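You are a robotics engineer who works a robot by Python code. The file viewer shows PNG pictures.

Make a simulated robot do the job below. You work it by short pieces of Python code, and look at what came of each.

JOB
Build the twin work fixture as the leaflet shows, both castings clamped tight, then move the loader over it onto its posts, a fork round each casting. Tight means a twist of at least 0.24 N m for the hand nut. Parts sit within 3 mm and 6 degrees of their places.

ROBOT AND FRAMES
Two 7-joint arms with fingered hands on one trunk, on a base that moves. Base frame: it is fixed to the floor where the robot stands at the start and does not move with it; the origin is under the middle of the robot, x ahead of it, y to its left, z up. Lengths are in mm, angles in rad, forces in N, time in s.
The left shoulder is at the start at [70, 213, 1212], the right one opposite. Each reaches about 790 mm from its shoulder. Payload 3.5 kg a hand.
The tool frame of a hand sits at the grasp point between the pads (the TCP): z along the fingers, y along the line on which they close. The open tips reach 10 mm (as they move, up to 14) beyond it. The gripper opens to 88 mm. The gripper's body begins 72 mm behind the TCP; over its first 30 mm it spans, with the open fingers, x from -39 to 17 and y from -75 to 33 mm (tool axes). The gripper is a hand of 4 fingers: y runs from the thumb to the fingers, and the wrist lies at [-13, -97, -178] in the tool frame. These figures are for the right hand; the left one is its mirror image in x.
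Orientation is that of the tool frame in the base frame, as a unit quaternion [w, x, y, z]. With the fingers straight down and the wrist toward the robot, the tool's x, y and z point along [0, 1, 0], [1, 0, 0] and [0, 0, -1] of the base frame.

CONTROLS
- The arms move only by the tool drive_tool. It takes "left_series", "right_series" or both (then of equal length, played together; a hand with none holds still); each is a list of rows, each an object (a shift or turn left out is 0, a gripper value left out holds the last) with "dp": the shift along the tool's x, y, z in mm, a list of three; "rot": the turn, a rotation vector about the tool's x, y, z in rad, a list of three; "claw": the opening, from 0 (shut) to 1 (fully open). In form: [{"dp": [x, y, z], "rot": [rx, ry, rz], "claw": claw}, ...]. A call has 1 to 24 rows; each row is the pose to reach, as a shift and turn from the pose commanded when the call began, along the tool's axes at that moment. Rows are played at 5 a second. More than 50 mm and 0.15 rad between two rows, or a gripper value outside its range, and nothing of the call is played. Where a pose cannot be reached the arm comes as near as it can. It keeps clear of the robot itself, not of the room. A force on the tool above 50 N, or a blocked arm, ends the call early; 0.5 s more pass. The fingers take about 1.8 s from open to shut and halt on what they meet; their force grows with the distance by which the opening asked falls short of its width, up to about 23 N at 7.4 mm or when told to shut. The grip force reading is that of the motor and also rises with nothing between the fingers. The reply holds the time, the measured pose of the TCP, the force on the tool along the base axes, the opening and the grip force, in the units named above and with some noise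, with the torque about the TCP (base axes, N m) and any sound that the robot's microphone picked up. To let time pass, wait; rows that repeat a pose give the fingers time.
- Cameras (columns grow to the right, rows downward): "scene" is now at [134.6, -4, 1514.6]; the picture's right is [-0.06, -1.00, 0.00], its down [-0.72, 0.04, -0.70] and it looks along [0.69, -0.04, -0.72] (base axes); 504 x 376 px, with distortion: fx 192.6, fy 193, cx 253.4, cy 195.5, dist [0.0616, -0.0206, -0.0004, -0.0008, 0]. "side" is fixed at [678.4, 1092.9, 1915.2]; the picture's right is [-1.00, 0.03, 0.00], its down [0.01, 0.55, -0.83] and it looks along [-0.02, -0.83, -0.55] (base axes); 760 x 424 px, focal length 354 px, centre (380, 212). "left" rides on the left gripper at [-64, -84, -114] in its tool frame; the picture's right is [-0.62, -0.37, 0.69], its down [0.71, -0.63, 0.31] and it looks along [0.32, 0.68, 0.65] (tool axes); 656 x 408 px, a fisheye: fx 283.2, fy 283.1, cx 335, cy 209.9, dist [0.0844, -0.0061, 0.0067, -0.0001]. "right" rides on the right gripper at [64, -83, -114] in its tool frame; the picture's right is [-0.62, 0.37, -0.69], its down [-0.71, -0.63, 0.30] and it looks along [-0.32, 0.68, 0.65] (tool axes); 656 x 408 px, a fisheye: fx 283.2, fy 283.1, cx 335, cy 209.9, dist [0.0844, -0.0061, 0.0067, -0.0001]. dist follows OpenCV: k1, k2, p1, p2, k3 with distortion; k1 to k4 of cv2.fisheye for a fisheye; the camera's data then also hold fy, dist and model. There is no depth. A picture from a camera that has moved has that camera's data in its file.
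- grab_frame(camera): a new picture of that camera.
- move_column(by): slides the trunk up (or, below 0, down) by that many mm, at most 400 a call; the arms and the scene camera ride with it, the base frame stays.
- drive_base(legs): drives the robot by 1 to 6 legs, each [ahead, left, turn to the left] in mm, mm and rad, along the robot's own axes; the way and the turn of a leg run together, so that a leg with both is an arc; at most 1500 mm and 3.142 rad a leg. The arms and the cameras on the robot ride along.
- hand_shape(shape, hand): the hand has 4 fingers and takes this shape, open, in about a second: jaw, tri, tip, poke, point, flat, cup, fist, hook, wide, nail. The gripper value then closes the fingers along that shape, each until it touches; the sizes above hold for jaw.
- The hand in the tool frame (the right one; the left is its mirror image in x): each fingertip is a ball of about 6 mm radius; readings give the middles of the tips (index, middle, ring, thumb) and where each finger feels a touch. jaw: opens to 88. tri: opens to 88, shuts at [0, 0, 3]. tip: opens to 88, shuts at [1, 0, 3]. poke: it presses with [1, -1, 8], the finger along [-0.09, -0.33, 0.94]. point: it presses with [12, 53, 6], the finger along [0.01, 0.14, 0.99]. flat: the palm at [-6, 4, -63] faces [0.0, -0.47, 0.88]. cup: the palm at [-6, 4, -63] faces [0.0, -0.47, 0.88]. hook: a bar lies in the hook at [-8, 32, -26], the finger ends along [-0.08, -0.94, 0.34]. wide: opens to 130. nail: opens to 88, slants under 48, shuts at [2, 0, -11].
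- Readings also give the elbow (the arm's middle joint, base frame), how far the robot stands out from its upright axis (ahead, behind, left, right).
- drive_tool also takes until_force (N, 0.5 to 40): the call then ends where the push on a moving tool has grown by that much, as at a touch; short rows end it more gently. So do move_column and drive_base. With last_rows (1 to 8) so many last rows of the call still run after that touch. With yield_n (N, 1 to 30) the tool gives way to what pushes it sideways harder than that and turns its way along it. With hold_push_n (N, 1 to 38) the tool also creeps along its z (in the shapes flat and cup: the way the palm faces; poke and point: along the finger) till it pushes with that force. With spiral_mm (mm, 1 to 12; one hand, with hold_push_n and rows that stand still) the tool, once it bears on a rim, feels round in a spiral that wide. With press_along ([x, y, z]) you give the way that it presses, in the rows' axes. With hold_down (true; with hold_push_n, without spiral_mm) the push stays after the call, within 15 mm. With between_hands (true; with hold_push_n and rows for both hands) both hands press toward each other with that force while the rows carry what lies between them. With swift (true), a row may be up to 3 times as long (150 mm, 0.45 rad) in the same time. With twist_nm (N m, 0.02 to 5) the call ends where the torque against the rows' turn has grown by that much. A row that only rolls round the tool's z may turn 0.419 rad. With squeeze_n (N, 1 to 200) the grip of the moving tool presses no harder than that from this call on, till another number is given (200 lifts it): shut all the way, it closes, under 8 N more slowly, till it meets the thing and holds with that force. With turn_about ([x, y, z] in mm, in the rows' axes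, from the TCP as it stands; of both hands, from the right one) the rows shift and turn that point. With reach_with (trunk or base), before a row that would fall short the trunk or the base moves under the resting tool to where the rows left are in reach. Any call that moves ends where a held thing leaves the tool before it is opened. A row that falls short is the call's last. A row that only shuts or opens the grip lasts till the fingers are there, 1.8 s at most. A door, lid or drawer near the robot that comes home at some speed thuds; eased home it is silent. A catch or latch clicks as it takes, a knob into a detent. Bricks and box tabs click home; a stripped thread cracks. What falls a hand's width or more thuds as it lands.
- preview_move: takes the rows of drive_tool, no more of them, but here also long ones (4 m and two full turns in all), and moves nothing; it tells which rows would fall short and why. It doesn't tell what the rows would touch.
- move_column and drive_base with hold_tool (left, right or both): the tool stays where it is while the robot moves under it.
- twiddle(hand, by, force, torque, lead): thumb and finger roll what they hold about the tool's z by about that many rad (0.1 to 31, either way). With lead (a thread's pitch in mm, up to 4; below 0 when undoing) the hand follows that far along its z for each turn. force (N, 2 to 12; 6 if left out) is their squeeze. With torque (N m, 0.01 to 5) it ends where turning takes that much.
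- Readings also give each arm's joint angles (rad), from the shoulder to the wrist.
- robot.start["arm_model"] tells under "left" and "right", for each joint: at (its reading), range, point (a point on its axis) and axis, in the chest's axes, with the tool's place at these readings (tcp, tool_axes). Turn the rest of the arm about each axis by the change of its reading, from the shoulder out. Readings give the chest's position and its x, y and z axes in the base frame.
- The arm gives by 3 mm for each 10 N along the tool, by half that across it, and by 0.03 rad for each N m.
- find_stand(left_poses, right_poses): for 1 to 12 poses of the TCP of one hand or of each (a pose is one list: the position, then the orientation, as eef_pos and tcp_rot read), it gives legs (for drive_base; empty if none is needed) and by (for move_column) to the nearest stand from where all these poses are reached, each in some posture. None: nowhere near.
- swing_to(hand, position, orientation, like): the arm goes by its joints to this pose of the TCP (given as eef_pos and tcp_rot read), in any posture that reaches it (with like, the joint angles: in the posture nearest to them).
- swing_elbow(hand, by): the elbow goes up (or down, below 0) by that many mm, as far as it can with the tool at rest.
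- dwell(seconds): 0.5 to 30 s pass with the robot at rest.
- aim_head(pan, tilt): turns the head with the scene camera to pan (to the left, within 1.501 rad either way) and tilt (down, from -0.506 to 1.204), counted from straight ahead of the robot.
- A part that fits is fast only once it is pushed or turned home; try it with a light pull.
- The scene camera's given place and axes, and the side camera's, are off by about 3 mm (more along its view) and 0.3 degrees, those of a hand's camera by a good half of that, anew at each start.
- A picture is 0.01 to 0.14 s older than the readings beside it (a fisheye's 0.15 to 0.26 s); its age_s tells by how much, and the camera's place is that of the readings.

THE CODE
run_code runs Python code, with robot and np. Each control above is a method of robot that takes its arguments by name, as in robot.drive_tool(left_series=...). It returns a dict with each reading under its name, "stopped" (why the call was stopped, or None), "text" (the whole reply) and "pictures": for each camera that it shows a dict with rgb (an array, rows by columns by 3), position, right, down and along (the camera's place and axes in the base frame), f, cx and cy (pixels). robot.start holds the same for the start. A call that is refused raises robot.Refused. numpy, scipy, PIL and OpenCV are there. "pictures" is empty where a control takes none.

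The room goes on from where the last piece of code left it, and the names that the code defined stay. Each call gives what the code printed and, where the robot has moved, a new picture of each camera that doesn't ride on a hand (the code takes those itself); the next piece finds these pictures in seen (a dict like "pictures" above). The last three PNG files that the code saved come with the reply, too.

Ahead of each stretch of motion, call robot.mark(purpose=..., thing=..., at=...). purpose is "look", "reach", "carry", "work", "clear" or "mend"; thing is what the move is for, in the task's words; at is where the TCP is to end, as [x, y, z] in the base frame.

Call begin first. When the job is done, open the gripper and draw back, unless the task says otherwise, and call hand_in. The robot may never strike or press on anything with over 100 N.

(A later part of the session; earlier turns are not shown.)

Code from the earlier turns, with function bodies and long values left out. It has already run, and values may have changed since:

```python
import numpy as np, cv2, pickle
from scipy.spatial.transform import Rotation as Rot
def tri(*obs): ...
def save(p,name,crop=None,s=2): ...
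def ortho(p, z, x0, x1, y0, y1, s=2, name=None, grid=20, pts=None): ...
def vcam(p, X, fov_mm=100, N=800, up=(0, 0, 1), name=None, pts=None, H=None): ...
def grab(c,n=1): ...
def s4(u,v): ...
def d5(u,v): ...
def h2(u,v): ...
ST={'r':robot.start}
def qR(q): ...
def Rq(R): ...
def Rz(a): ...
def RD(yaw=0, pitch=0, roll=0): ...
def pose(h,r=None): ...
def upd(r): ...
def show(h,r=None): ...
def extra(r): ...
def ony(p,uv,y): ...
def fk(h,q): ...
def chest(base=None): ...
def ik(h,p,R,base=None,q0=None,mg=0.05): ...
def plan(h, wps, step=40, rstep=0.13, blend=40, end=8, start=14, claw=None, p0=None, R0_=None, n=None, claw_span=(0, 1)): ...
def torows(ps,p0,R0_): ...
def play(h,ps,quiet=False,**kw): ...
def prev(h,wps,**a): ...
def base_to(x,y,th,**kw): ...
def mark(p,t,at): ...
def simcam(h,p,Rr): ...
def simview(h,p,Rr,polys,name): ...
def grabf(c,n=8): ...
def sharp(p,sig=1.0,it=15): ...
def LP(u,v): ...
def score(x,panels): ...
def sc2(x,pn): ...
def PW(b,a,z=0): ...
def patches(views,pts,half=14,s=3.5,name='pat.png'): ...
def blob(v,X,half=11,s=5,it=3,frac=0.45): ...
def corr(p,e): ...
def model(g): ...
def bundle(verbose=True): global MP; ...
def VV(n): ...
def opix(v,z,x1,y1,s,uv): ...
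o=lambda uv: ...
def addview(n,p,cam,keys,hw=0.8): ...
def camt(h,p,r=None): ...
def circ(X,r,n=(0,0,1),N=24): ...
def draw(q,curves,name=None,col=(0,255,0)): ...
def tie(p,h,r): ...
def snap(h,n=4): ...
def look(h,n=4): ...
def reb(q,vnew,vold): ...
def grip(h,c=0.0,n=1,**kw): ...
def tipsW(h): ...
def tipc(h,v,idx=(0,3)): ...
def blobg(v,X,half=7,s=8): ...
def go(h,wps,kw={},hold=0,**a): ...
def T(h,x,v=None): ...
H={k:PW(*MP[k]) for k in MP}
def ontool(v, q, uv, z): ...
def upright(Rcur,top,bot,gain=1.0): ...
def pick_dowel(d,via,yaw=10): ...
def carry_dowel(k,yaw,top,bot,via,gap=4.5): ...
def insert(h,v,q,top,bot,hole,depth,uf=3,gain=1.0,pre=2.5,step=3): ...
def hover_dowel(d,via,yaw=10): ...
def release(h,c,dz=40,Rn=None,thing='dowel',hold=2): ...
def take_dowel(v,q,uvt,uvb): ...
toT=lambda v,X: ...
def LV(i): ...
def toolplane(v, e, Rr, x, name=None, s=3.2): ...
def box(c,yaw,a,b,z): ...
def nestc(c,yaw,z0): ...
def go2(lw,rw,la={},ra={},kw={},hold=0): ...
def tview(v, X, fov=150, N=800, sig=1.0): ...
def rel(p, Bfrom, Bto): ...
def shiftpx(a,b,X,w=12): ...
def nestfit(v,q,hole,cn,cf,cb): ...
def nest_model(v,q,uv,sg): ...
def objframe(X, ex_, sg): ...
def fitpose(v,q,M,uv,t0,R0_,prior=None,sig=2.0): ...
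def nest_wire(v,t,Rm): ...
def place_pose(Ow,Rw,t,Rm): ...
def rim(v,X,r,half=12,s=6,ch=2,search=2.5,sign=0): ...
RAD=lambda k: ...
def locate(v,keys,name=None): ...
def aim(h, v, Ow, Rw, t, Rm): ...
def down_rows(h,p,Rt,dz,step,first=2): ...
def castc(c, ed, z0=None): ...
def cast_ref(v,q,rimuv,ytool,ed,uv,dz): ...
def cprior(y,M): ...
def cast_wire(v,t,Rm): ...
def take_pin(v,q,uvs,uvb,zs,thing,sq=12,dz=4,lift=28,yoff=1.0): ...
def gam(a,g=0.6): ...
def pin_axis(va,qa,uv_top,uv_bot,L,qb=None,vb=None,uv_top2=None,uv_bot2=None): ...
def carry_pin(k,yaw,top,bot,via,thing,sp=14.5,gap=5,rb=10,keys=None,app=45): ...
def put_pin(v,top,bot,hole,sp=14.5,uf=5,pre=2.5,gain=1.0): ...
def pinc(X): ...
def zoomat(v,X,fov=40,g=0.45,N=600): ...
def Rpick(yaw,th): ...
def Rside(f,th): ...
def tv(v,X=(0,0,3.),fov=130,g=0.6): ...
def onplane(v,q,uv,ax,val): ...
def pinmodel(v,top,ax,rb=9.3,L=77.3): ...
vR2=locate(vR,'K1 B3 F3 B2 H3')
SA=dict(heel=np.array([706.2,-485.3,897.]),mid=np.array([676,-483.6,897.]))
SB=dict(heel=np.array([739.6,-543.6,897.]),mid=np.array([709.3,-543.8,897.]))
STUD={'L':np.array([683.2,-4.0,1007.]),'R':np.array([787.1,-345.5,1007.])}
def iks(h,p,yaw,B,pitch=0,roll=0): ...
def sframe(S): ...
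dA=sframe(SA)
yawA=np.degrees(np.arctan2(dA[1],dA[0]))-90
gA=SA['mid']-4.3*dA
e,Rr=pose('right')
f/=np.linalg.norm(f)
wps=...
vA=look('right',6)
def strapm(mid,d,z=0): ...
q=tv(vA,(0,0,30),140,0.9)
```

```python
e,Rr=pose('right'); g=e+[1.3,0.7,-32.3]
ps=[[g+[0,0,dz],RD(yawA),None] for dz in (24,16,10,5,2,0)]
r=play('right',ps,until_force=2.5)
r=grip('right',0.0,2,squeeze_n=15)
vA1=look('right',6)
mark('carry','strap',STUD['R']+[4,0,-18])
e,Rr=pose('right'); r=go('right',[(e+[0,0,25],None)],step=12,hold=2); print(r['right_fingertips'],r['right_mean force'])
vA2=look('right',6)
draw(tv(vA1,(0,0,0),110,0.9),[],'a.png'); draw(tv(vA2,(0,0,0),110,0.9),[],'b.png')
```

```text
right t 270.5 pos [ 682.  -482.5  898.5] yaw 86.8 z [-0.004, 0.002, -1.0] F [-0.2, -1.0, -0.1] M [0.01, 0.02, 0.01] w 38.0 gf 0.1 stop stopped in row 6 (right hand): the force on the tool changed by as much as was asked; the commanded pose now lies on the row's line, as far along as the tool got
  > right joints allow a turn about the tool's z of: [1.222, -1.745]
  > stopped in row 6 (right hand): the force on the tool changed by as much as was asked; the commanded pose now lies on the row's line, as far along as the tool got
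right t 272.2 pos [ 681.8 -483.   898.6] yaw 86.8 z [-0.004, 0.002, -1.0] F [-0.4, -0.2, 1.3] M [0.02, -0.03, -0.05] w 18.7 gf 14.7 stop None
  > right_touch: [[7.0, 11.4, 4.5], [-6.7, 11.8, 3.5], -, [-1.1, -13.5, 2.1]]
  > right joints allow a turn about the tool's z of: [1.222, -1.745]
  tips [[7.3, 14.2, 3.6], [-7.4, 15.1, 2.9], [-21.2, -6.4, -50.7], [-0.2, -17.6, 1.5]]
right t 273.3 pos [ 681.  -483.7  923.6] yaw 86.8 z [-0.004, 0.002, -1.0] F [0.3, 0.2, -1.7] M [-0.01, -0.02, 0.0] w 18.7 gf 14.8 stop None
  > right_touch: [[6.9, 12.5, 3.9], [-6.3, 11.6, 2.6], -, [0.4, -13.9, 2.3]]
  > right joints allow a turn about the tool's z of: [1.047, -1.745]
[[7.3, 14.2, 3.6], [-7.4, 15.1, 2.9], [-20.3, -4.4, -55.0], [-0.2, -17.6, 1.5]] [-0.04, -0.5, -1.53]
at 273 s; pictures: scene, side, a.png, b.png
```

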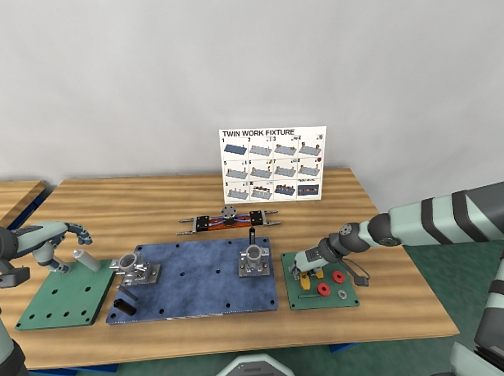

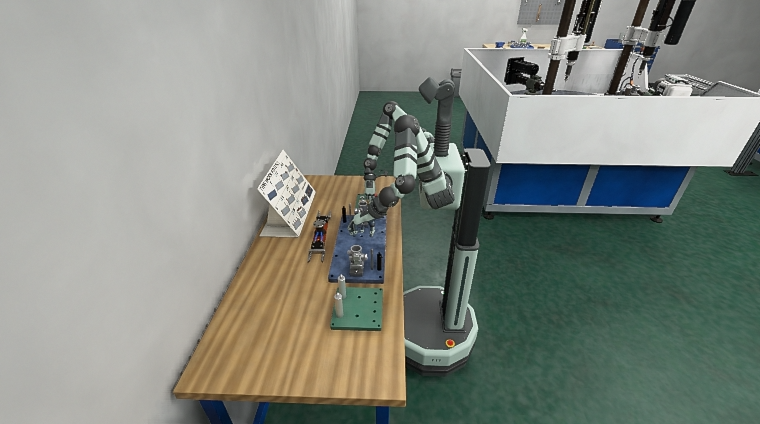

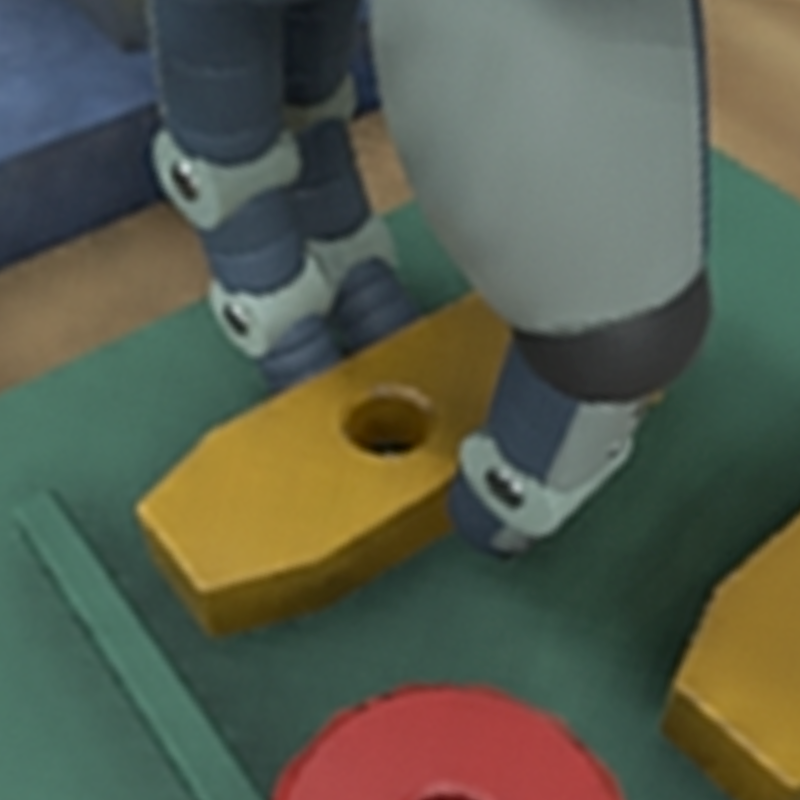

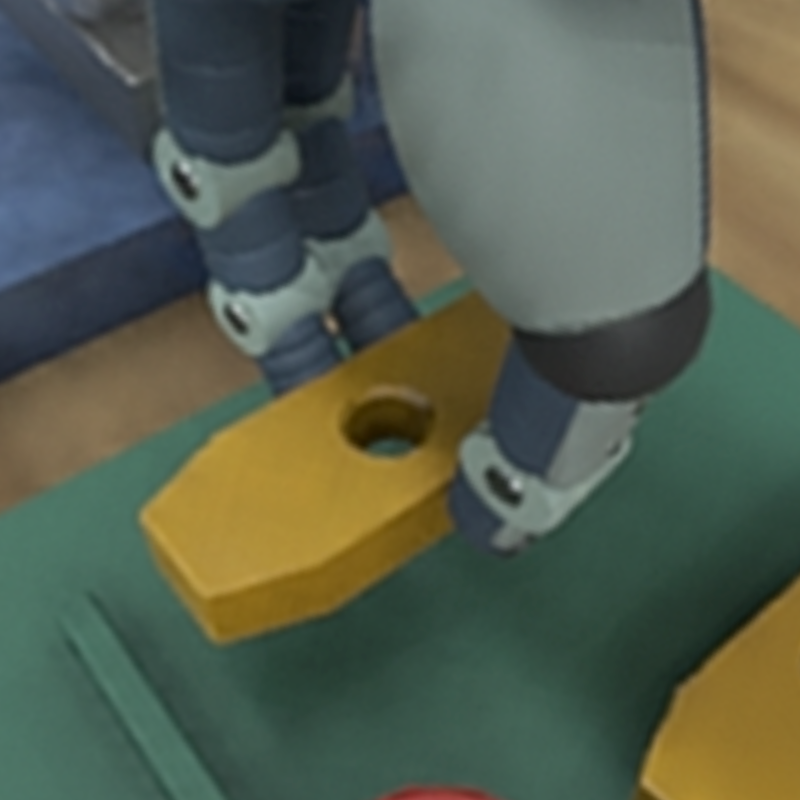

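```python
q1=tv(vA1,(0,0,0),110,0.9); q2=tv(vA2,(0,0,0),110,0.9)
m=onplane(vA1,q1,(389,421),1,-1.3); print(m, T('',m,vA1))
for uv in [(137,510),(203,592),(213,432),(318,560),(480,292)]: print(uv,ontool(vA1,q1,uv,m[2]))
for zz in (10,11,12): print(zz,ontool(vA1,q1,(215,636),m[2]+zz))
```

```text
[ 2.86 -1.3   1.23] [ 678.86 -484.14  897.38]
(137, 510) [37.6   5.94  1.23]
(203, 592) [37.15 -9.82  1.23]
(213, 432) [23.08 11.47  1.23]
(318, 560) [ 23.48 -14.33   1.23]
(480, 292) [-23.79  11.33   1.23]
10 [ 36.99 -10.05  11.23]
11 [36.78 -9.46 12.23]
12 [36.57 -8.87 13.23]
at 273 s; pictures: none, as the robot has not moved
```

```python
MS=np.array([[0,0,0],[34.5,-7.9,0],[34.5,7.9,0],[20.4,-12.9,0],[20.4,12.9,0],[34.5,7.9,-10.5]],float)
RM0=np.diag([1.,-1,-1])
pri=lambda t,Rm: np.r_[(t[1]+1.3)/0.4,(t[2]-1.2)/1.0,Rot.from_matrix(Rm@RM0.T).as_rotvec()[[0,2]]/0.02]
t1,Rm1=fitpose(vA1,q1,MS,[(389,421),(137,510),(203,592),(213,432),(318,560),(215,636)],m,RM0,pri)
t2,Rm2=fitpose(vA2,q2,MS,[(389,422),(140,518),(206,600),(215,436),(319,565),(219,644)],m,RM0,pri)
def strapc(v,t,Rm):
    P=np.array([(-42.8,-12.9,0),(20.4,-12.9,0),(34.5,-7.9,0),(34.5,7.9,0),(20.4,12.9,0),(-42.8,12.9,0),(-42.8,-12.9,0)])
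    W=lambda X:(np.array(X,float)@Rm.T+t)@v['Rt'].T+v['eef']; n=v['Rt']@Rm[:,2]
    return [W(P),circ(W([0,0,0]),5.5,n),circ(W([-30.3,0,0]),4.5,n),circ(W([0,0,-10.5]),5.5,n)]
draw(q2,strapc(vA2,t2,Rm2),'a.png')
# stud and heel pin from the logged pictures
vv=locate(LV(100),'K1 B2 H3 H2'); qq=vcam(sharp(vv,0.8,8),STUD['R'],40,600); draw(qq,[circ(STUD['R'],4)],'b.png')
qq2=vcam(sharp(vR2,0.8,8),STUD['R'],40,600); draw(qq2,[circ(STUD['R'],4)],'c.png')
```

```text
t [ 2.67 -1.16  1.21] rot deg [179.82  -0.05   2.77] rms px 1.2207847382383707 sd [0.18 0.31 0.5  1.4  1.73 0.93]
t [ 2.76 -1.34  1.28] rot deg [179.7   -0.31   6.25] rms px 1.5925836510812776 sd [0.18 0.31 0.5  1.42 1.77 0.94]
locate [ 0.48  0.11  0.48  0.51 -0.14 -0.02] res mm [('K1', [-0.4, -0.3]), ('B2', [-0.1, 0.3]), ('H3', [0.5, -0.8]), ('H2', [0.5, -0.5])]
at 273 s; pictures: a.png, b.png, c.png
```

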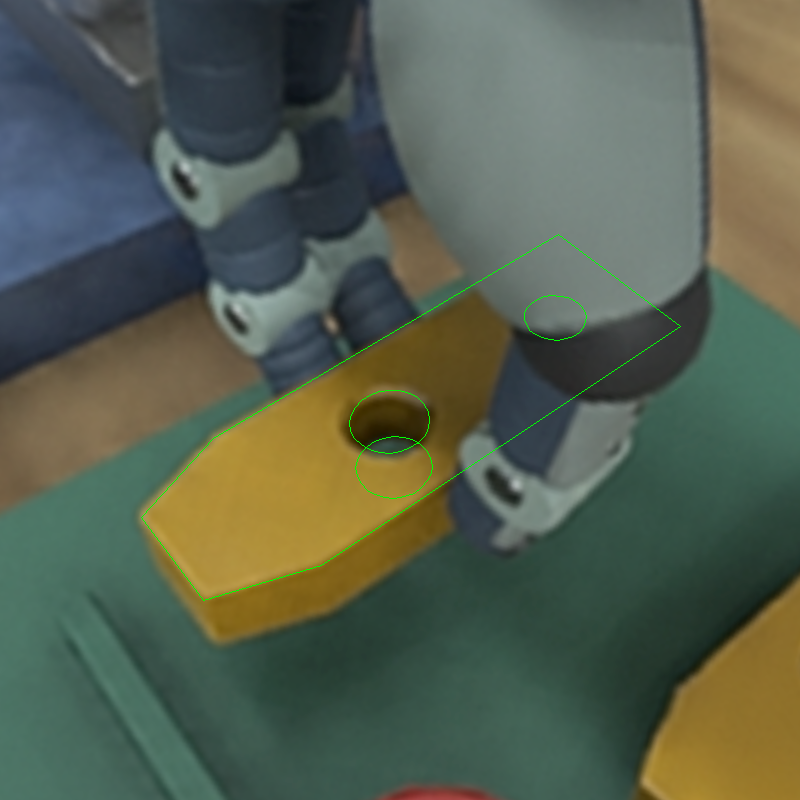

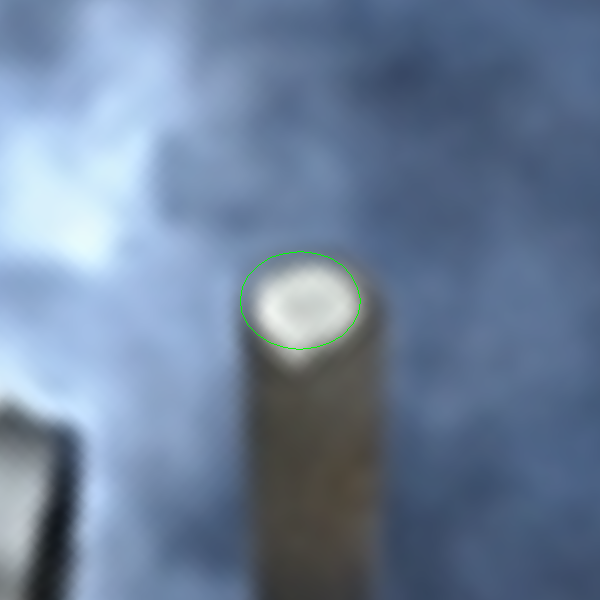

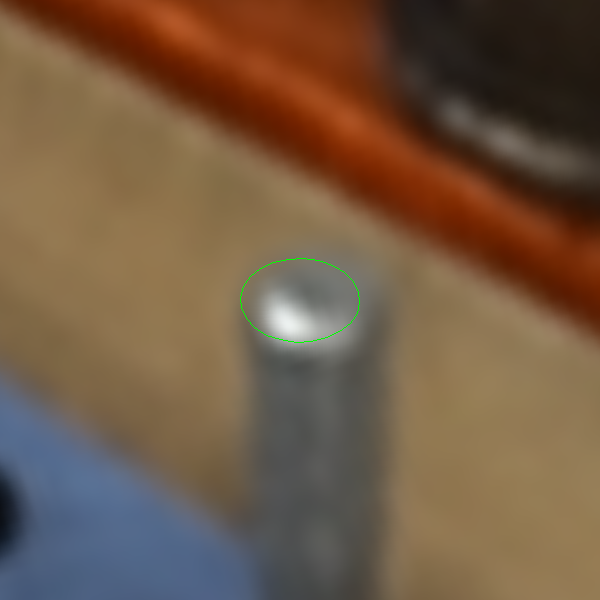

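```python
print(tri((qq,(310,303)),(qq2,(314,298))))
STUD['R']=np.array([787.7,-346.3,1007.])
def Rworld(d):
    d=np.array([d[0],d[1],0.]); d/=np.linalg.norm(d); return np.column_stack([d,np.cross([0,0,1.],d),[0,0,1.]])
tS=t2.copy(); RS=Rot.from_rotvec(Rot.from_matrix(Rm2@Rm1.T).as_rotvec()*1.3).as_matrix()@RM0
print(np.degrees(Rot.from_matrix(RS@RM0.T).as_rotvec()),np.degrees(Rot.from_matrix(Rm2@RM0.T).as_rotvec()))
dR_=STUD['R']-H['K1']
p,Rt=place_pose(STUD['R']+[0,0,10.5+28],Rworld(dR_),tS,RS); print(p)
e,Rr=pose('right')
r=go('right',[(np.array([700,-470,1020.]),None),(p+[-25,-35,10],Rt),(p,Rt)],hold=2,step=35)
vS=look('right',6); vS2=locate(vS,'B3 F3 H3') 
q=tv(vS,(0,0,30),160,0.9); draw(q,strapc(vS,tS,RS)+[circ(STUD['R'],4.8),circ(H['K1']+[0,0,89],4),circ(H['K1']+[0,0,77.3],9.3),circ(H['K1'],9.3)]+[circ(H[k],7) for k in ('B3','B2','H3','F3')],'a.png'); save(vS,'b.png')
```

```text
(array([ 787.8 , -346.  , 1007.16]), [0.2, 0.2])
[-0.04 -2.88 -0.21] [-0.19 -3.98 -0.2 ]
[ 790.62 -345.19 1046.64]
right t 275.8 pos [ 791.5 -344.6 1046.7] yaw 85.4 z [-0.044, -0.0, -0.999] F [0.4, -0.3, -1.8] M [-0.03, 0.0, 0.04] w 18.7 gf 14.3 stop None
  > right_touch: [[6.7, 12.2, 4.7], [-7.1, 11.0, 2.5], -, [0.4, -13.8, 1.8]]
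  > right joints allow a turn about the tool's z of: [2.094, -2.269]
locate [-3.04 -0.7   1.51 -0.09  1.08  0.19] res mm [('B3', [0.0, -0.0]), ('F3', [0.2, 0.1]), ('H3', [-0.7, -0.8])]
at 276 s; pictures: scene, side, a.png, b.png
```

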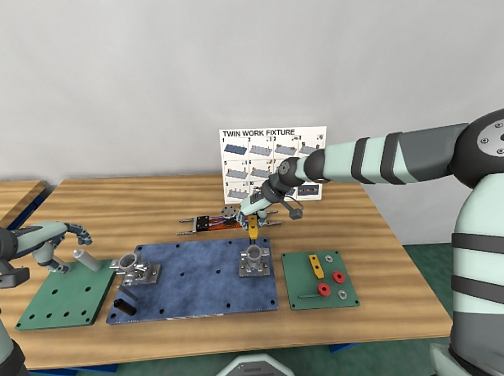

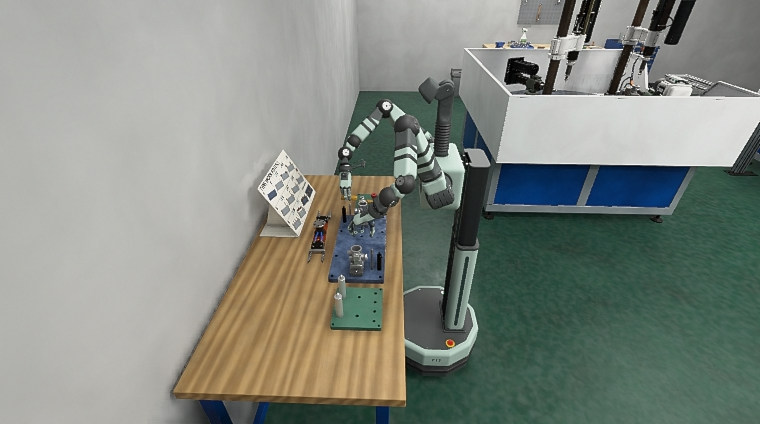

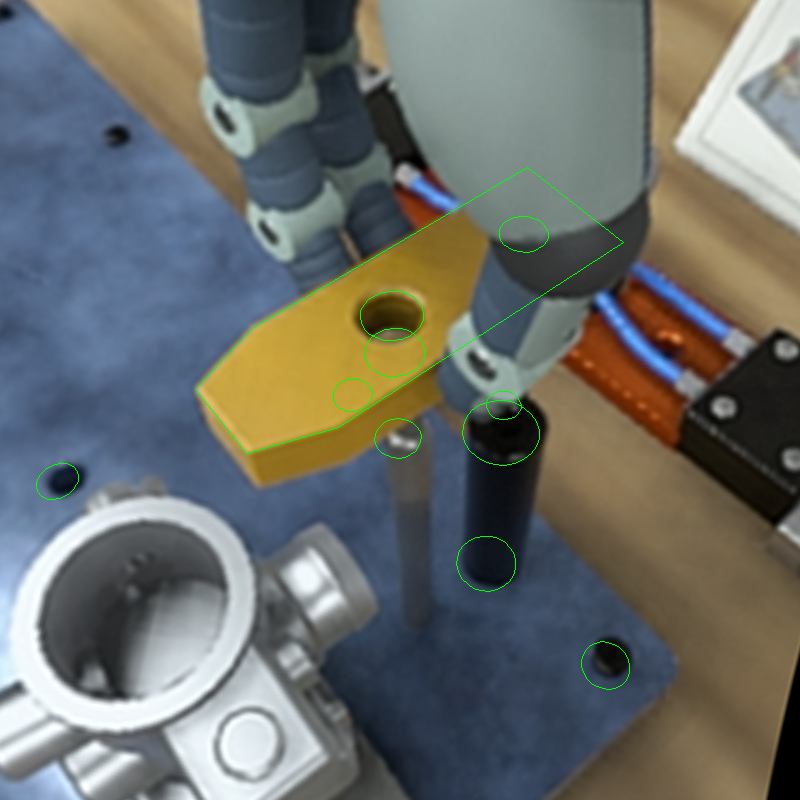

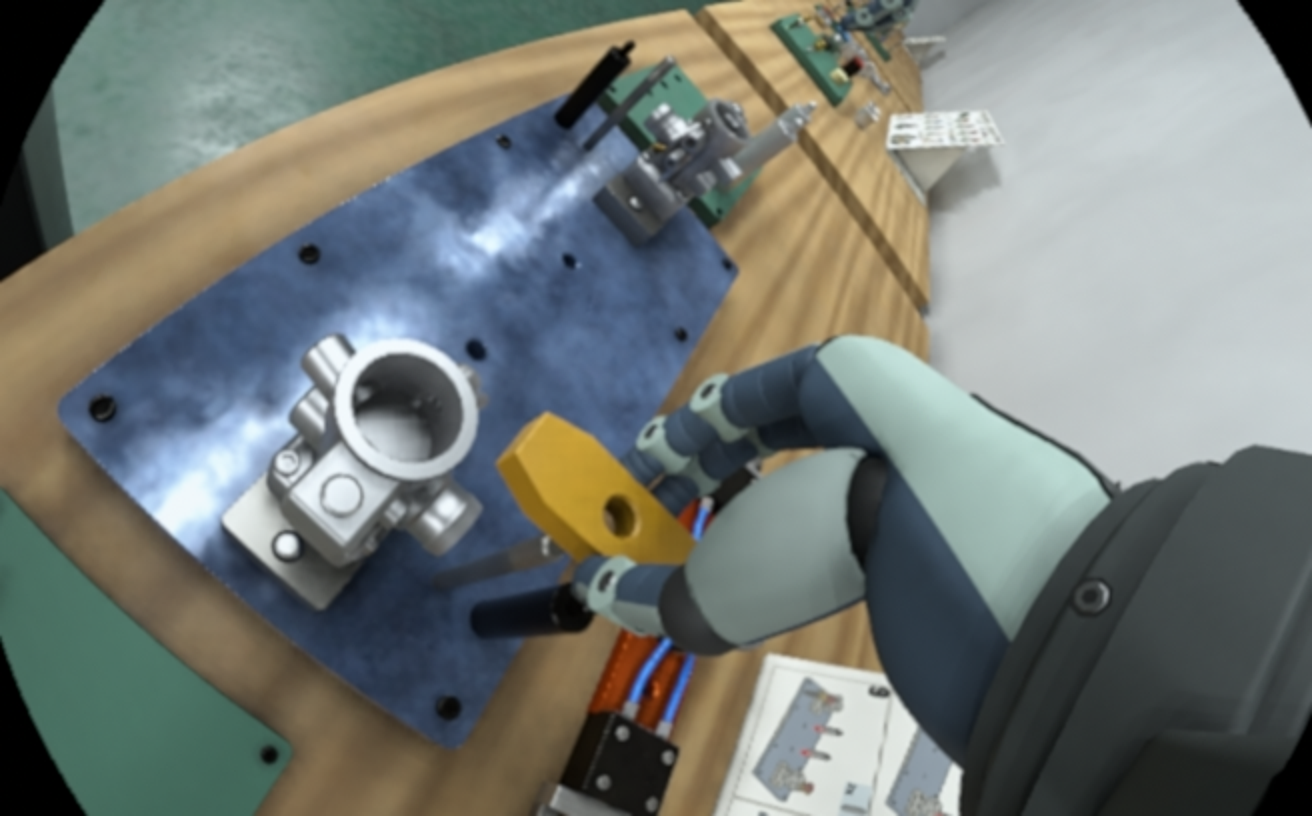

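```python
vS2=locate(locate(vS,'B3 F3 H3 F2'),'B3 F3 H3 F2 F1 B1')
print(vS2['eef']-vS['eef'])
q=tv(vS2,(-10,0,55),80,0.7); draw(q,strapc(vS2,tS,RS)+[circ(STUD['R'],4.8),circ(STUD['R']-[0,0,105],4.8),circ(H['K1']+[0,0,89],4),circ(H['K1']+[0,0,77.3],9.3),circ(H['K1'],9.3)],'a.png')
```

```text
locate [-3.14 -0.68  1.36 -0.31  0.83  0.48] res mm [('B3', [-0.1, -0.0]), ('F3', [0.2, 0.0]), ('H3', [-0.8, -1.0]), ('F2', [0.0, 0.2])]
locate [ 0.02  0.12  0.07 -0.74  0.29 -0.01] res mm [('B3', [-0.1, -0.1]), ('F3', [0.1, -0.0]), ('H3', [-0.9, -1.1]), ('F2', [-0.0, 0.1]), ('F1', [0.3, 0.0]), ('B1', [-0.3, 1.2])]
[-3.29 -0.66  1.27]
at 276 s; pictures: a.png
```

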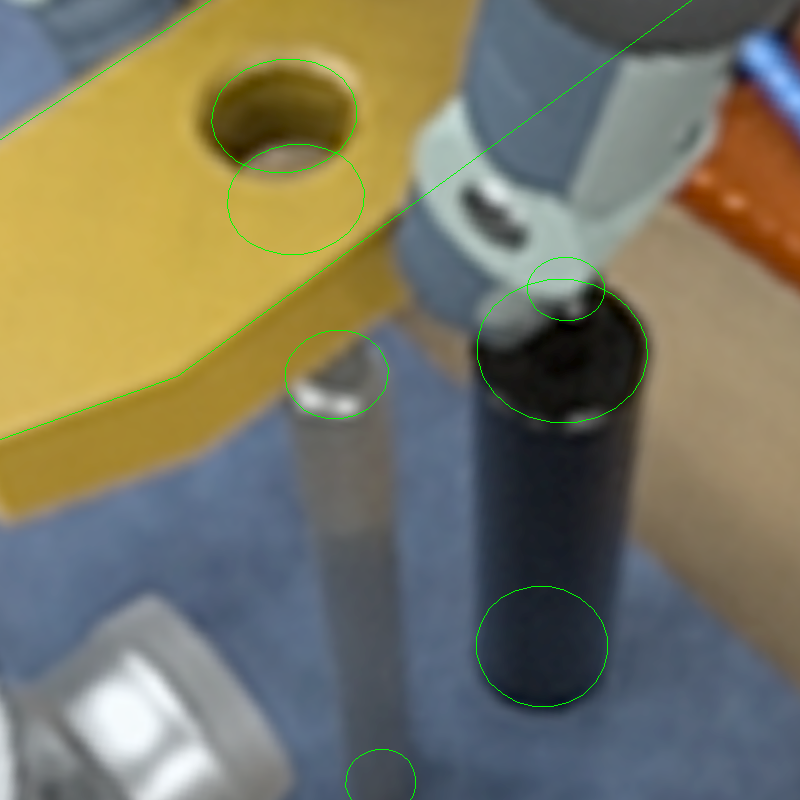

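```python
tS=ontool(vS2,q,(280,116),1.28); print(tS)
p,Rt=aim('right',vS2,STUD['R']+[0,0,10.5+3],Rworld(dR_),tS,RS)
ps=plan('right',[(p,Rt)],step=10); ps+=[list(ps[-1])]
ps+=[[p-[0,0,3*(i+1)],Rt,None] for i in range(11)]
r=play('right',ps,until_force=4)
vS3=look('right',6); vS3=locate(locate(vS3,'B3 F3 F2'),'B3 F3 F2 F1')
print('strap top at',T('',tS,vS3))
q=tv(vS3,(-5,0,15),120,0.8); draw(q,strapc(vS3,tS,RS)+[circ(STUD['R'],4.8),circ(H['K1']+[0,0,89],4),circ(H['K1']+[0,0,77.3],9.3)],'a.png')
```

```text
[ 3.09 -1.21  1.28]
right t 280.0 pos [ 793.1 -343.   991.5] yaw 85.4 z [-0.056, 0.01, -0.998] F [0.3, 0.5, -0.1] M [0.01, -0.01, 0.02] w 18.4 gf 14.8 stop stopped in row 15 (right hand): the force on the tool changed by as much as was asked; the commanded pose now lies on the row's line, as far along as the tool got
  > right_touch: [[8.0, 10.9, 4.3], [-7.2, 10.2, 2.8], -, [0.4, -15.5, 2.0]]
  > right joints allow a turn about the tool's z of: [2.269, -2.094]
  > stopped in row 15 (right hand): the force on the tool changed by as much as was asked; the commanded pose now lies on the row's line, as far along as the tool got
locate [-1.93 -1.88  1.14 -0.53  0.53  1.22] res mm [('B3', [-0.1, -0.0]), ('F3', [0.0, -0.0]), ('F2', [0.2, 0.1])]
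locate [-0.01 -0.08  0.16  0.11 -0.1   0.1 ] res mm [('B3', [-0.0, -0.0]), ('F3', [-0.0, -0.0]), ('F2', [0.1, 0.2]), ('F1', [-0.1, -0.2])]
strap top at [ 787.76 -345.88  991.64]
at 280 s; pictures: scene, side, a.png
```

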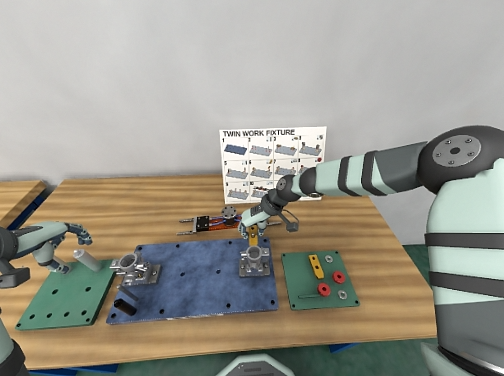

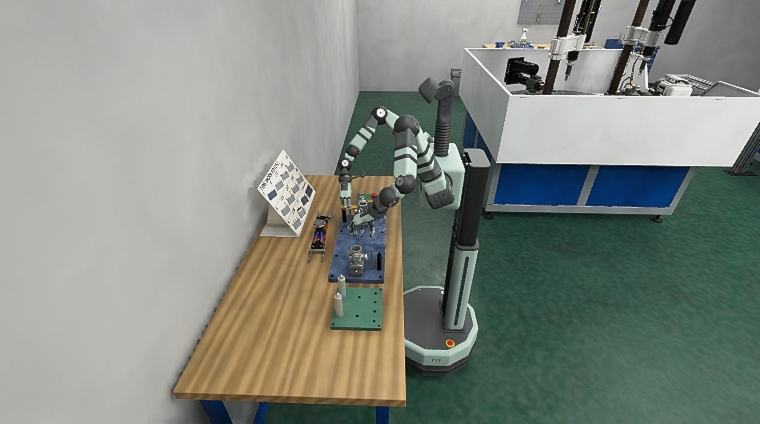

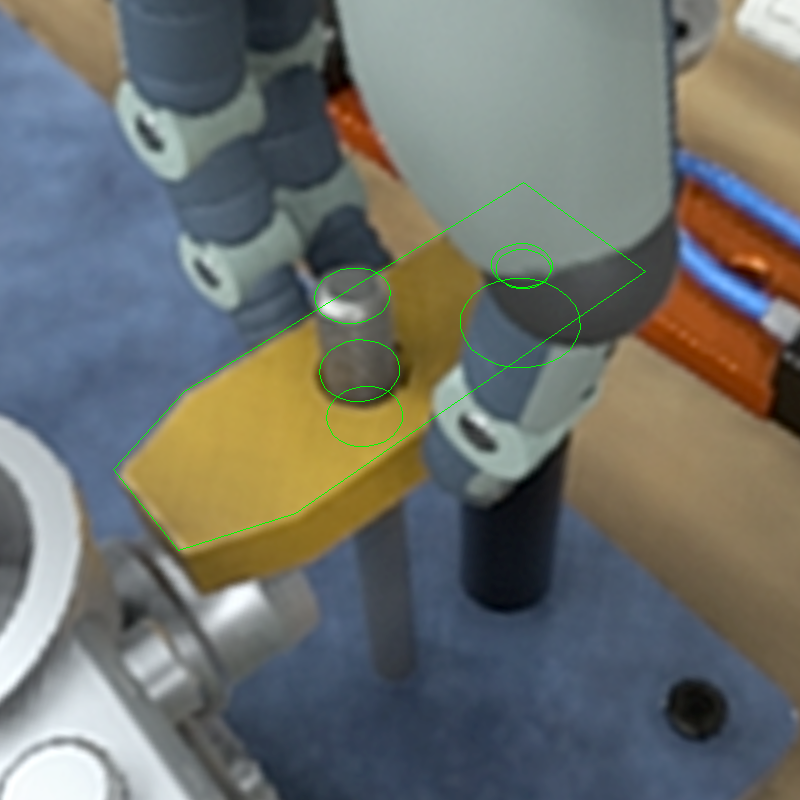

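```python
dB=sframe(SB); yawB=np.degrees(np.arctan2(dB[1],dB[0]))-270; print(yawB)
OFF=np.array([2.8,0.8,0.])
gB=SB['mid']-4.0*dB+OFF; gB[2]=898.2
e,Rr=pose('right')
wps=[(e+[0,0,45],None),(np.array([770,-420,1050.]),RD(40)),(np.array([730,-510,1000.]),RD(-40)),(gB+[0,0,50],RD(yawB)),(gB+[0,0,32],RD(yawB))]
ps=plan('right',wps,blend=25,rstep=0.148); print(len(ps))
print(prev('right',wps,blend=25,rstep=0.148))
```

```text
-449.6218155284905
26
24 every row is in reach
right fingertips at the last pose, as now bent (base frame): [[724.0, -558.0, 926.0], [709.0, -559.0, 927.0], [696.0, -541.0, 986.0], [717.0, -526.0, 928.0]]
every row is in reach
right fingertips at the last pose, as now bent (base frame): [[724.0, -558.0, 926.0], [709.0, -559.0, 927.0], [696.0, -541.0, 986.0], [717.0, -526.0, 928.0]]
at 280 s; pictures: scene, side
```

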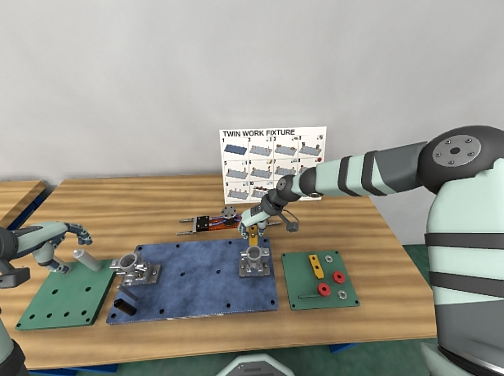

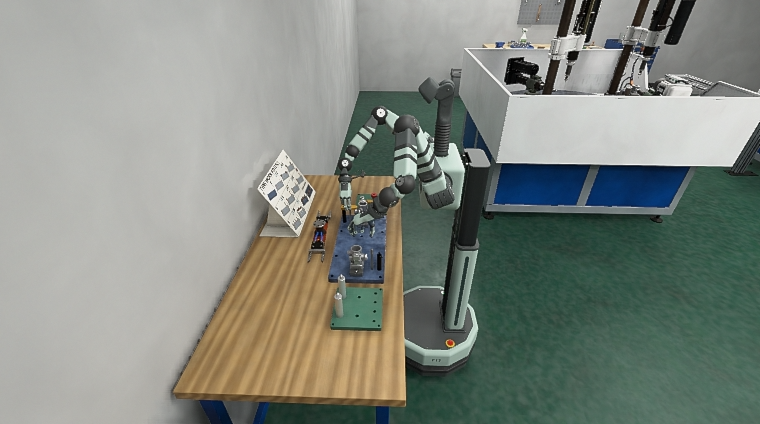

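```python
yawB=-89.6
mark('clear','strap',e+[0,0,45]); grip('right',0.43,1)
go('right',[(e+[0,0,48],None)],step=25,hold=1)
vc1=look('right',4)
mark('reach','strap',gB)
r=go('right',wps[1:],blend=25,rstep=0.148,hold=1,claw=0.45)
vB=look('right',6)
q=vcam(sharp(vc1,0.8,8),STUD['R']+[5,0,-17],120,800); q['rgb']=gam(q['rgb'],0.7); draw(q,[],'a.png')
ortho(sharp(vB,0.8,8),897,660,780,-600,-480,7,'b.png',20)
```

```text
right t 281.6 pos [ 793.1 -343.2  991.5] yaw 85.4 z [-0.056, 0.01, -0.998] F [-0.6, 0.1, 0.2] M [-0.02, 0.0, 0.0] w 37.2 gf 0.1 stop None
  > right joints allow a turn about the tool's z of: [2.269, -2.094]
  tips [[7.4, 25.4, 4.1], [-7.1, 25.1, 4.0], [-21.0, -6.7, -46.7], [0.5, -25.4, 2.8]]
right t 282.8 pos [ 794.6 -343.6 1039.3] yaw 85.4 z [-0.056, 0.01, -0.998] F [-0.3, -0.2, 0.7] M [0.0, 0.03, -0.05] w 37.1 gf 0.1 stop None
  > right joints allow a turn about the tool's z of: [2.094, -2.269]
right t 288.6 pos [ 715.9 -542.7  930.6] yaw -89.7 z [0.0, 0.0, -1.0] F [-0.8, -0.4, -0.4] M [-0.02, 0.02, 0.02] w 38.0 gf 0.0 stop None
  > right joints allow a turn about the tool's z of: [2.269, -1.222]
at 289 s; pictures: scene, side, a.png, b.png
```

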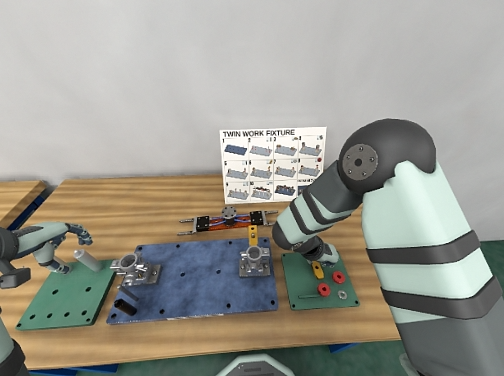

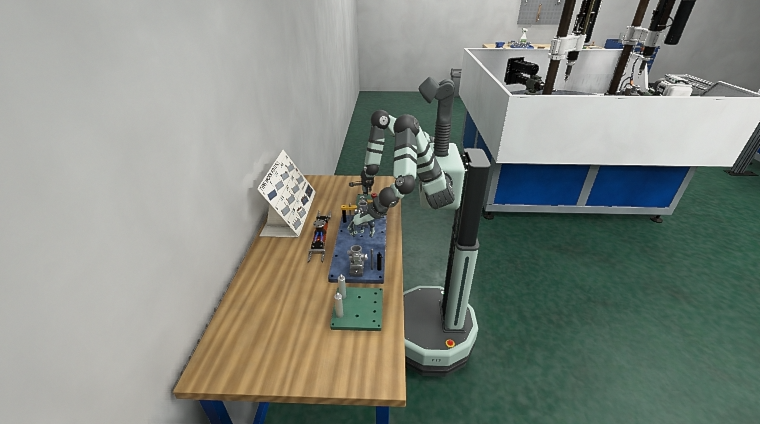

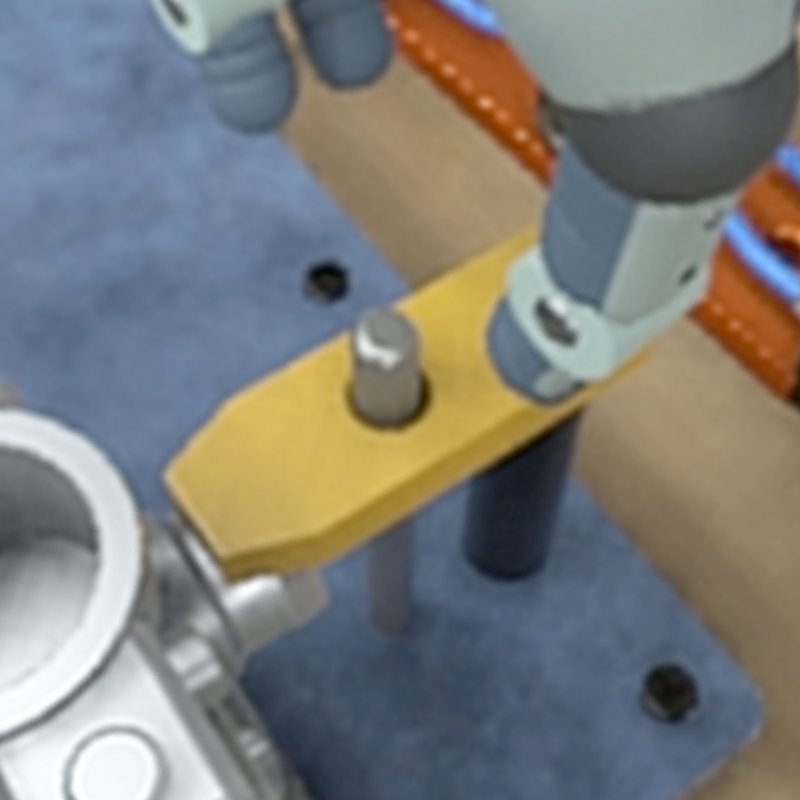

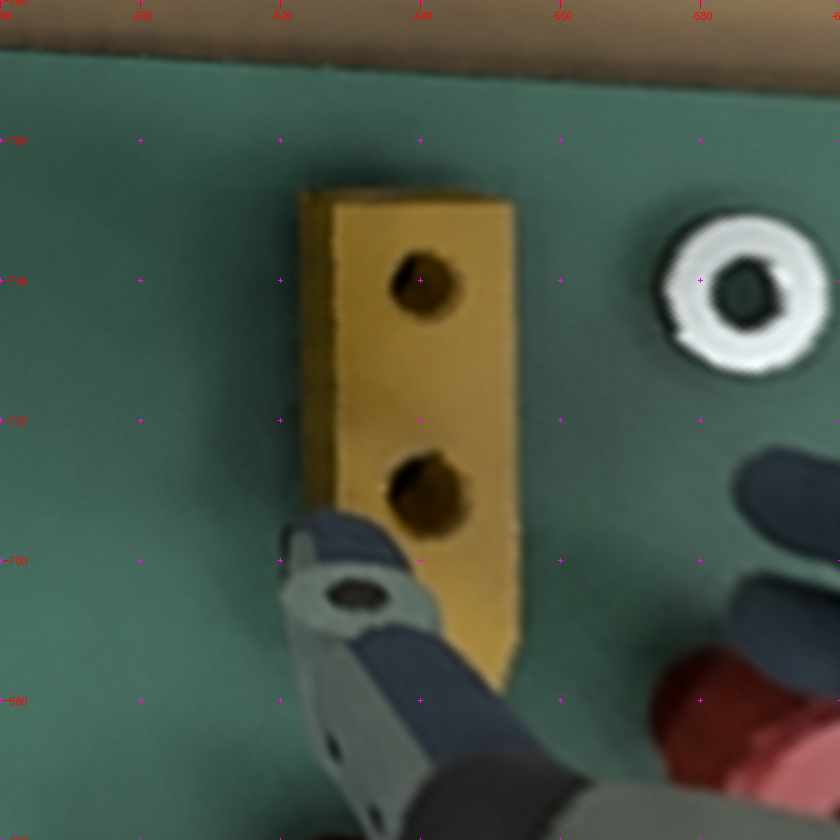

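```python
e,Rr=pose('right'); g=np.array([712.9,-542.4,898.6])+(e-vB['eef'])
ps=[[g+[0,0,dz],RD(yawB),None] for dz in (24,16,10,5,2,0)]
r=play('right',ps,until_force=2.5)
r=grip('right',0.0,2,squeeze_n=15)
vB1=look('right',6)
mark('carry','strap',STUD['L']+[-4,0,-16])
e,Rr=pose('right'); r=go('right',[(e+[0,0,30],None)],step=12,hold=2); print(r['right_fingertips'],r['right_mean force'])
vB2=look('right',6)
q1=tv(vB1,(0,0,0),110,0.8); q2=tv(vB2,(0,0,0),110,0.8)
draw(q1,[],'a.png'); draw(q2,[],'b.png')
```

```text
right t 290.6 pos [ 711.8 -542.1  899. ] yaw -89.7 z [0.002, 0.0, -1.0] F [-0.4, -0.1, 1.7] M [-0.05, -0.01, 0.01] w 38.1 gf 0.0 stop None
  > right_touch: [-, [-10.9, 25.5, 10.6], -, -]
  > right joints allow a turn about the tool's z of: [2.269, -1.222]
right t 291.9 pos [ 712.  -541.8  898.8] yaw -89.7 z [0.002, 0.002, -1.0] F [0.1, -0.6, 1.0] M [-0.09, -0.02, -0.04] w 20.0 gf 15.0 stop None
  > right_touch: [[6.8, 11.7, 4.8], [-7.4, 12.2, 3.2], -, [-0.4, -14.7, 1.9]]
  > right joints allow a turn about the tool's z of: [2.269, -1.222]
  tips [[7.1, 15.5, 4.1], [-7.1, 14.7, 2.4], [-20.3, -5.6, -48.5], [0.0, -17.3, 1.8]]
right t 293.1 pos [ 711.9 -541.9  927.6] yaw -89.7 z [0.002, 0.002, -1.0] F [0.1, 0.3, -1.2] M [0.01, -0.02, 0.01] w 18.5 gf 14.9 stop None
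  > right_touch: [[7.0, 10.8, 5.0], [-8.0, 10.3, 3.0], -, [0.3, -15.5, 2.4]]
  > right joints allow a turn about the tool's z of: [2.269, -1.222]
[[7.1, 15.5, 4.1], [-8.7, 15.0, 2.9], [-21.1, -5.1, -54.5], [0.0, -17.3, 1.8]] [-0.3, -0.43, -1.27]
at 293 s; pictures: scene, side, a.png, b.png
```

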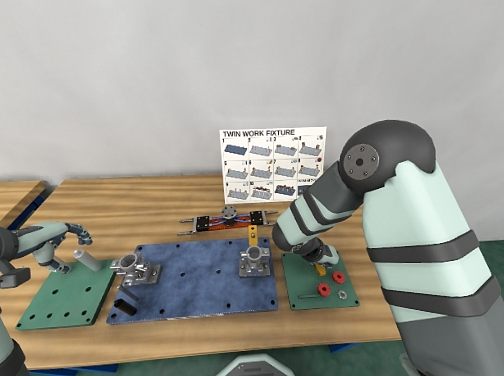

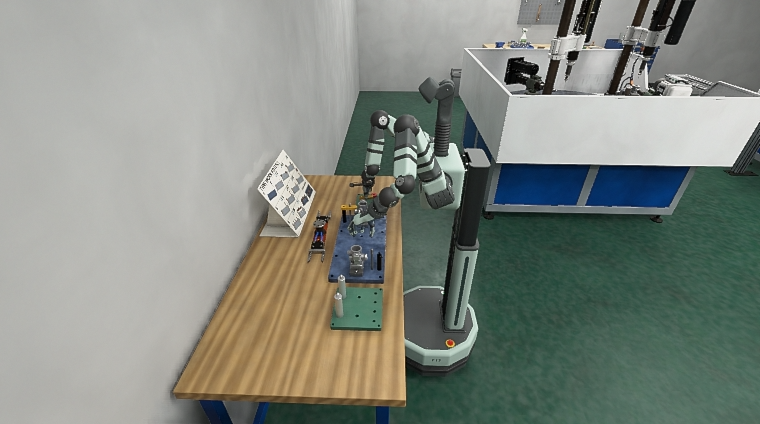

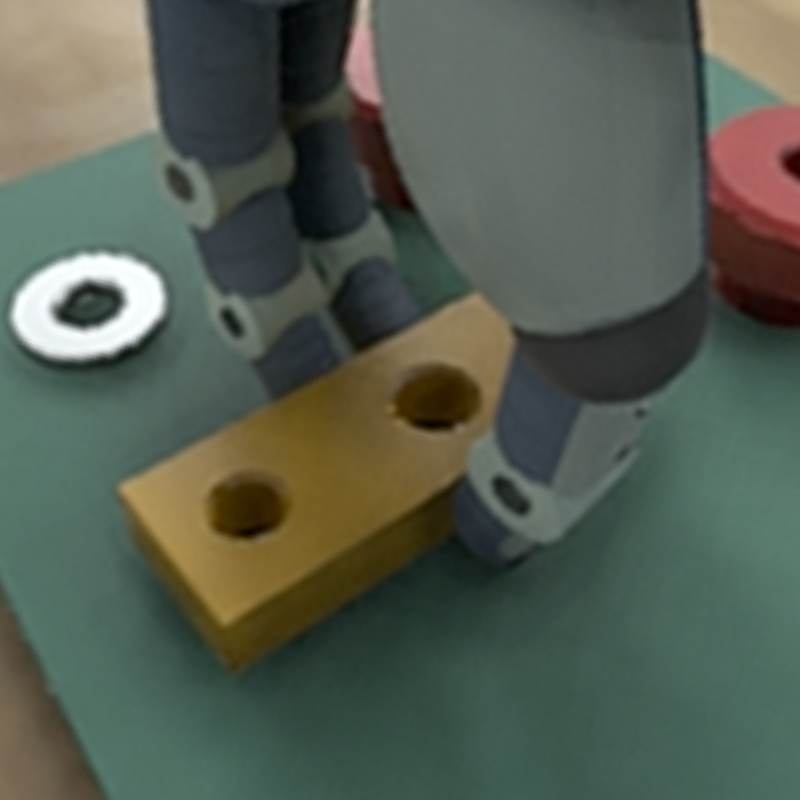

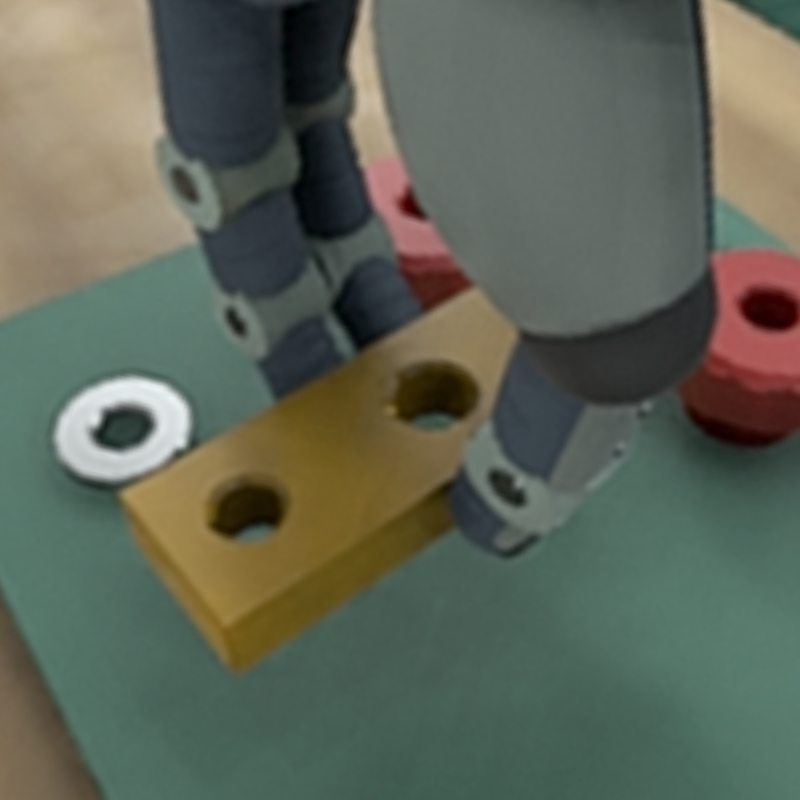

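```python
MB=np.array([[0,0,0],[-30.1,0,0],[-42.3,12.9,0],[-42.3,-12.9,0],[-42.3,-12.9,-10.5]],float); RMB=np.diag([-1.,1,-1])
priB=lambda t,Rm: np.r_[(t[1]+1.3)/0.5,(t[2]-1.5)/1.0,Rot.from_matrix(Rm@RMB.T).as_rotvec()[[0,2]]/0.02]
t1,Rm1=fitpose(vB1,q1,MB,[(435,398),(248,506),(117,487),(222,625),(234,672)],np.array([-3,-1.3,1.5]),RMB,priB)
t2,Rm2=fitpose(vB2,q2,MB,[(433,395),(248,510),(120,493),(226,628),(238,674)],t1,RMB,priB)
print(np.degrees(Rot.from_matrix(Rm1@RMB.T).as_rotvec()),np.degrees(Rot.from_matrix(Rm2@RMB.T).as_rotvec()))
tS,RS=t2,Rm2
dL_=STUD['L']-H['K0']
p,Rt=place_pose(STUD['L']+[0,0,10.5+30],Rworld(dL_),tS,RS); print(p,np.degrees(np.arctan2(Rt[1,1],Rt[0,1])))
BL=(326,-150,-0.06); Bc=tuple(ST['r']['robot x, y, heading'])
pr=rel(p+[2,0,0],BL,Bc); print(pr)
wps=[(np.array([712,-530,1030.]),RD(-65)),(np.array([705,-400,1065.]),RD(-10)),(pr+[0,-60,12],RD(60)),(pr,Rt)]
print(len(plan('right',wps,rstep=0.148)),prev('right',wps,rstep=0.148))
```

```text
t [-4.51 -1.7   1.15] rot deg [  0.65 179.48   0.01] rms px 1.4474069817801212 sd [0.21 0.35 0.52 1.51 1.65 0.91]
t [-4.62 -1.34  1.04] rot deg [  1.34 177.62   0.34] rms px 1.6574124133885801 sd [0.21 0.35 0.53 1.53 1.69 0.92]
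[ 0.   -0.52 -0.41] [ 0.22 -2.37 -0.87]
[ 678.77   -2.25 1048.74] 84.77594160906568
[ 680.88 -150.64 1048.74]
24 every row is in reach
right fingertips at the last pose, as now bent (base frame): [[676.0, -136.0, 1044.0], [691.0, -137.0, 1044.0], [704.0, -159.0, 1102.0], [680.0, -169.0, 1046.0]]
24 every row is in reach
right fingertips at the last pose, as now bent (base frame): [[676.0, -136.0, 1044.0], [691.0, -137.0, 1044.0], [704.0, -159.0, 1102.0], [680.0, -169.0, 1046.0]]
at 293 s; pictures: scene, side
```

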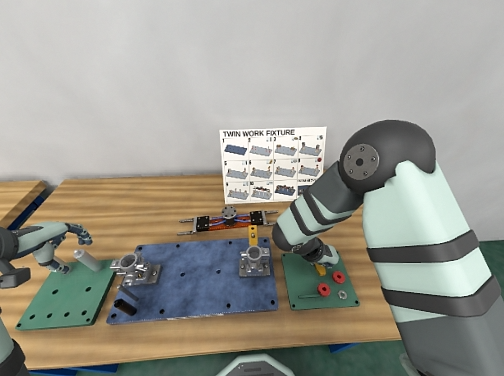

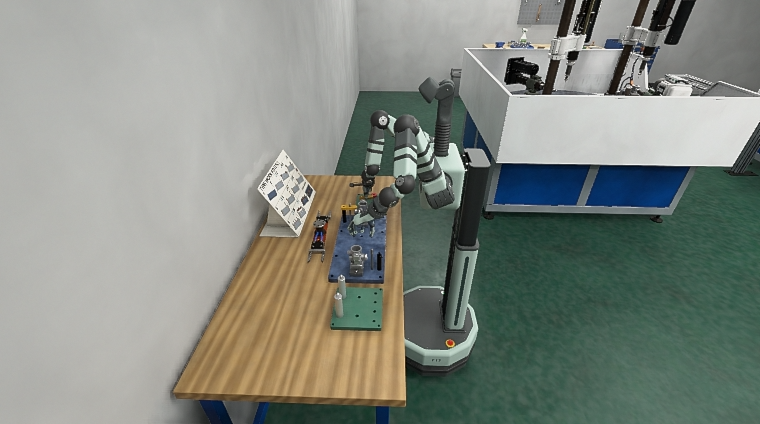

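```python
r=go('right',wps,rstep=0.148)
base_to(*BL); print(ST['r']['right_eef_pos'])
vS=look('right',6); save(vS,'b.png')
vS2=locate(locate(vS,'F0 F1 H2'),'F0 F1 H2') ; print(vS2['eef']-vS['eef'])
q=tv(vS2,(5,0,35),130,0.7); draw(q,strapc(vS2,tS,RS)+[circ(STUD['L'],4.8),circ(STUD['L']-[0,0,105],4.8),circ(H['K0']+[0,0,89],4),circ(H['K0']+[0,0,77.3],9.3),circ(H['K0'],9.3)]+[circ(H[k],7) for k in ('F0','F1','H2')],'a.png')
```

```text
right t 298.9 pos [ 682.1 -151.3 1047.9] yaw 84.5 z [-0.044, 0.004, -0.999] F [0.3, -0.2, -2.0] M [-0.02, 0.0, -0.01] w 18.5 gf 14.9 stop None
  > right_touch: [[7.5, 10.6, 4.0], [-8.4, 11.1, 2.8], -, [0.4, -14.9, 1.7]]
  > right joints allow a turn about the tool's z of: [0.698, -1.222]
base [328.5, -153.2, -0.064] None
  > right_touch: [[8.1, 10.0, 4.0], [-8.5, 11.3, 3.2], -, [-0.3, -15.1, 2.3]]
[682.5, -4.0, 1047.1]
locate [-2.15  1.23  0.17  0.49  0.6   0.58] res mm [('F0', [-0.0, 0.1]), ('F1', [0.2, -0.0]), ('H2', [-1.9, -0.8])]
locate [-0.03  0.16 -0.38  0.09  0.06  0.42] res mm [('F0', [-0.1, 0.1]), ('F1', [0.2, 0.2]), ('H2', [0.1, -1.9])]
[-2.33  1.52 -0.2 ]
at 301 s; pictures: scene, side, b.png, a.png
```

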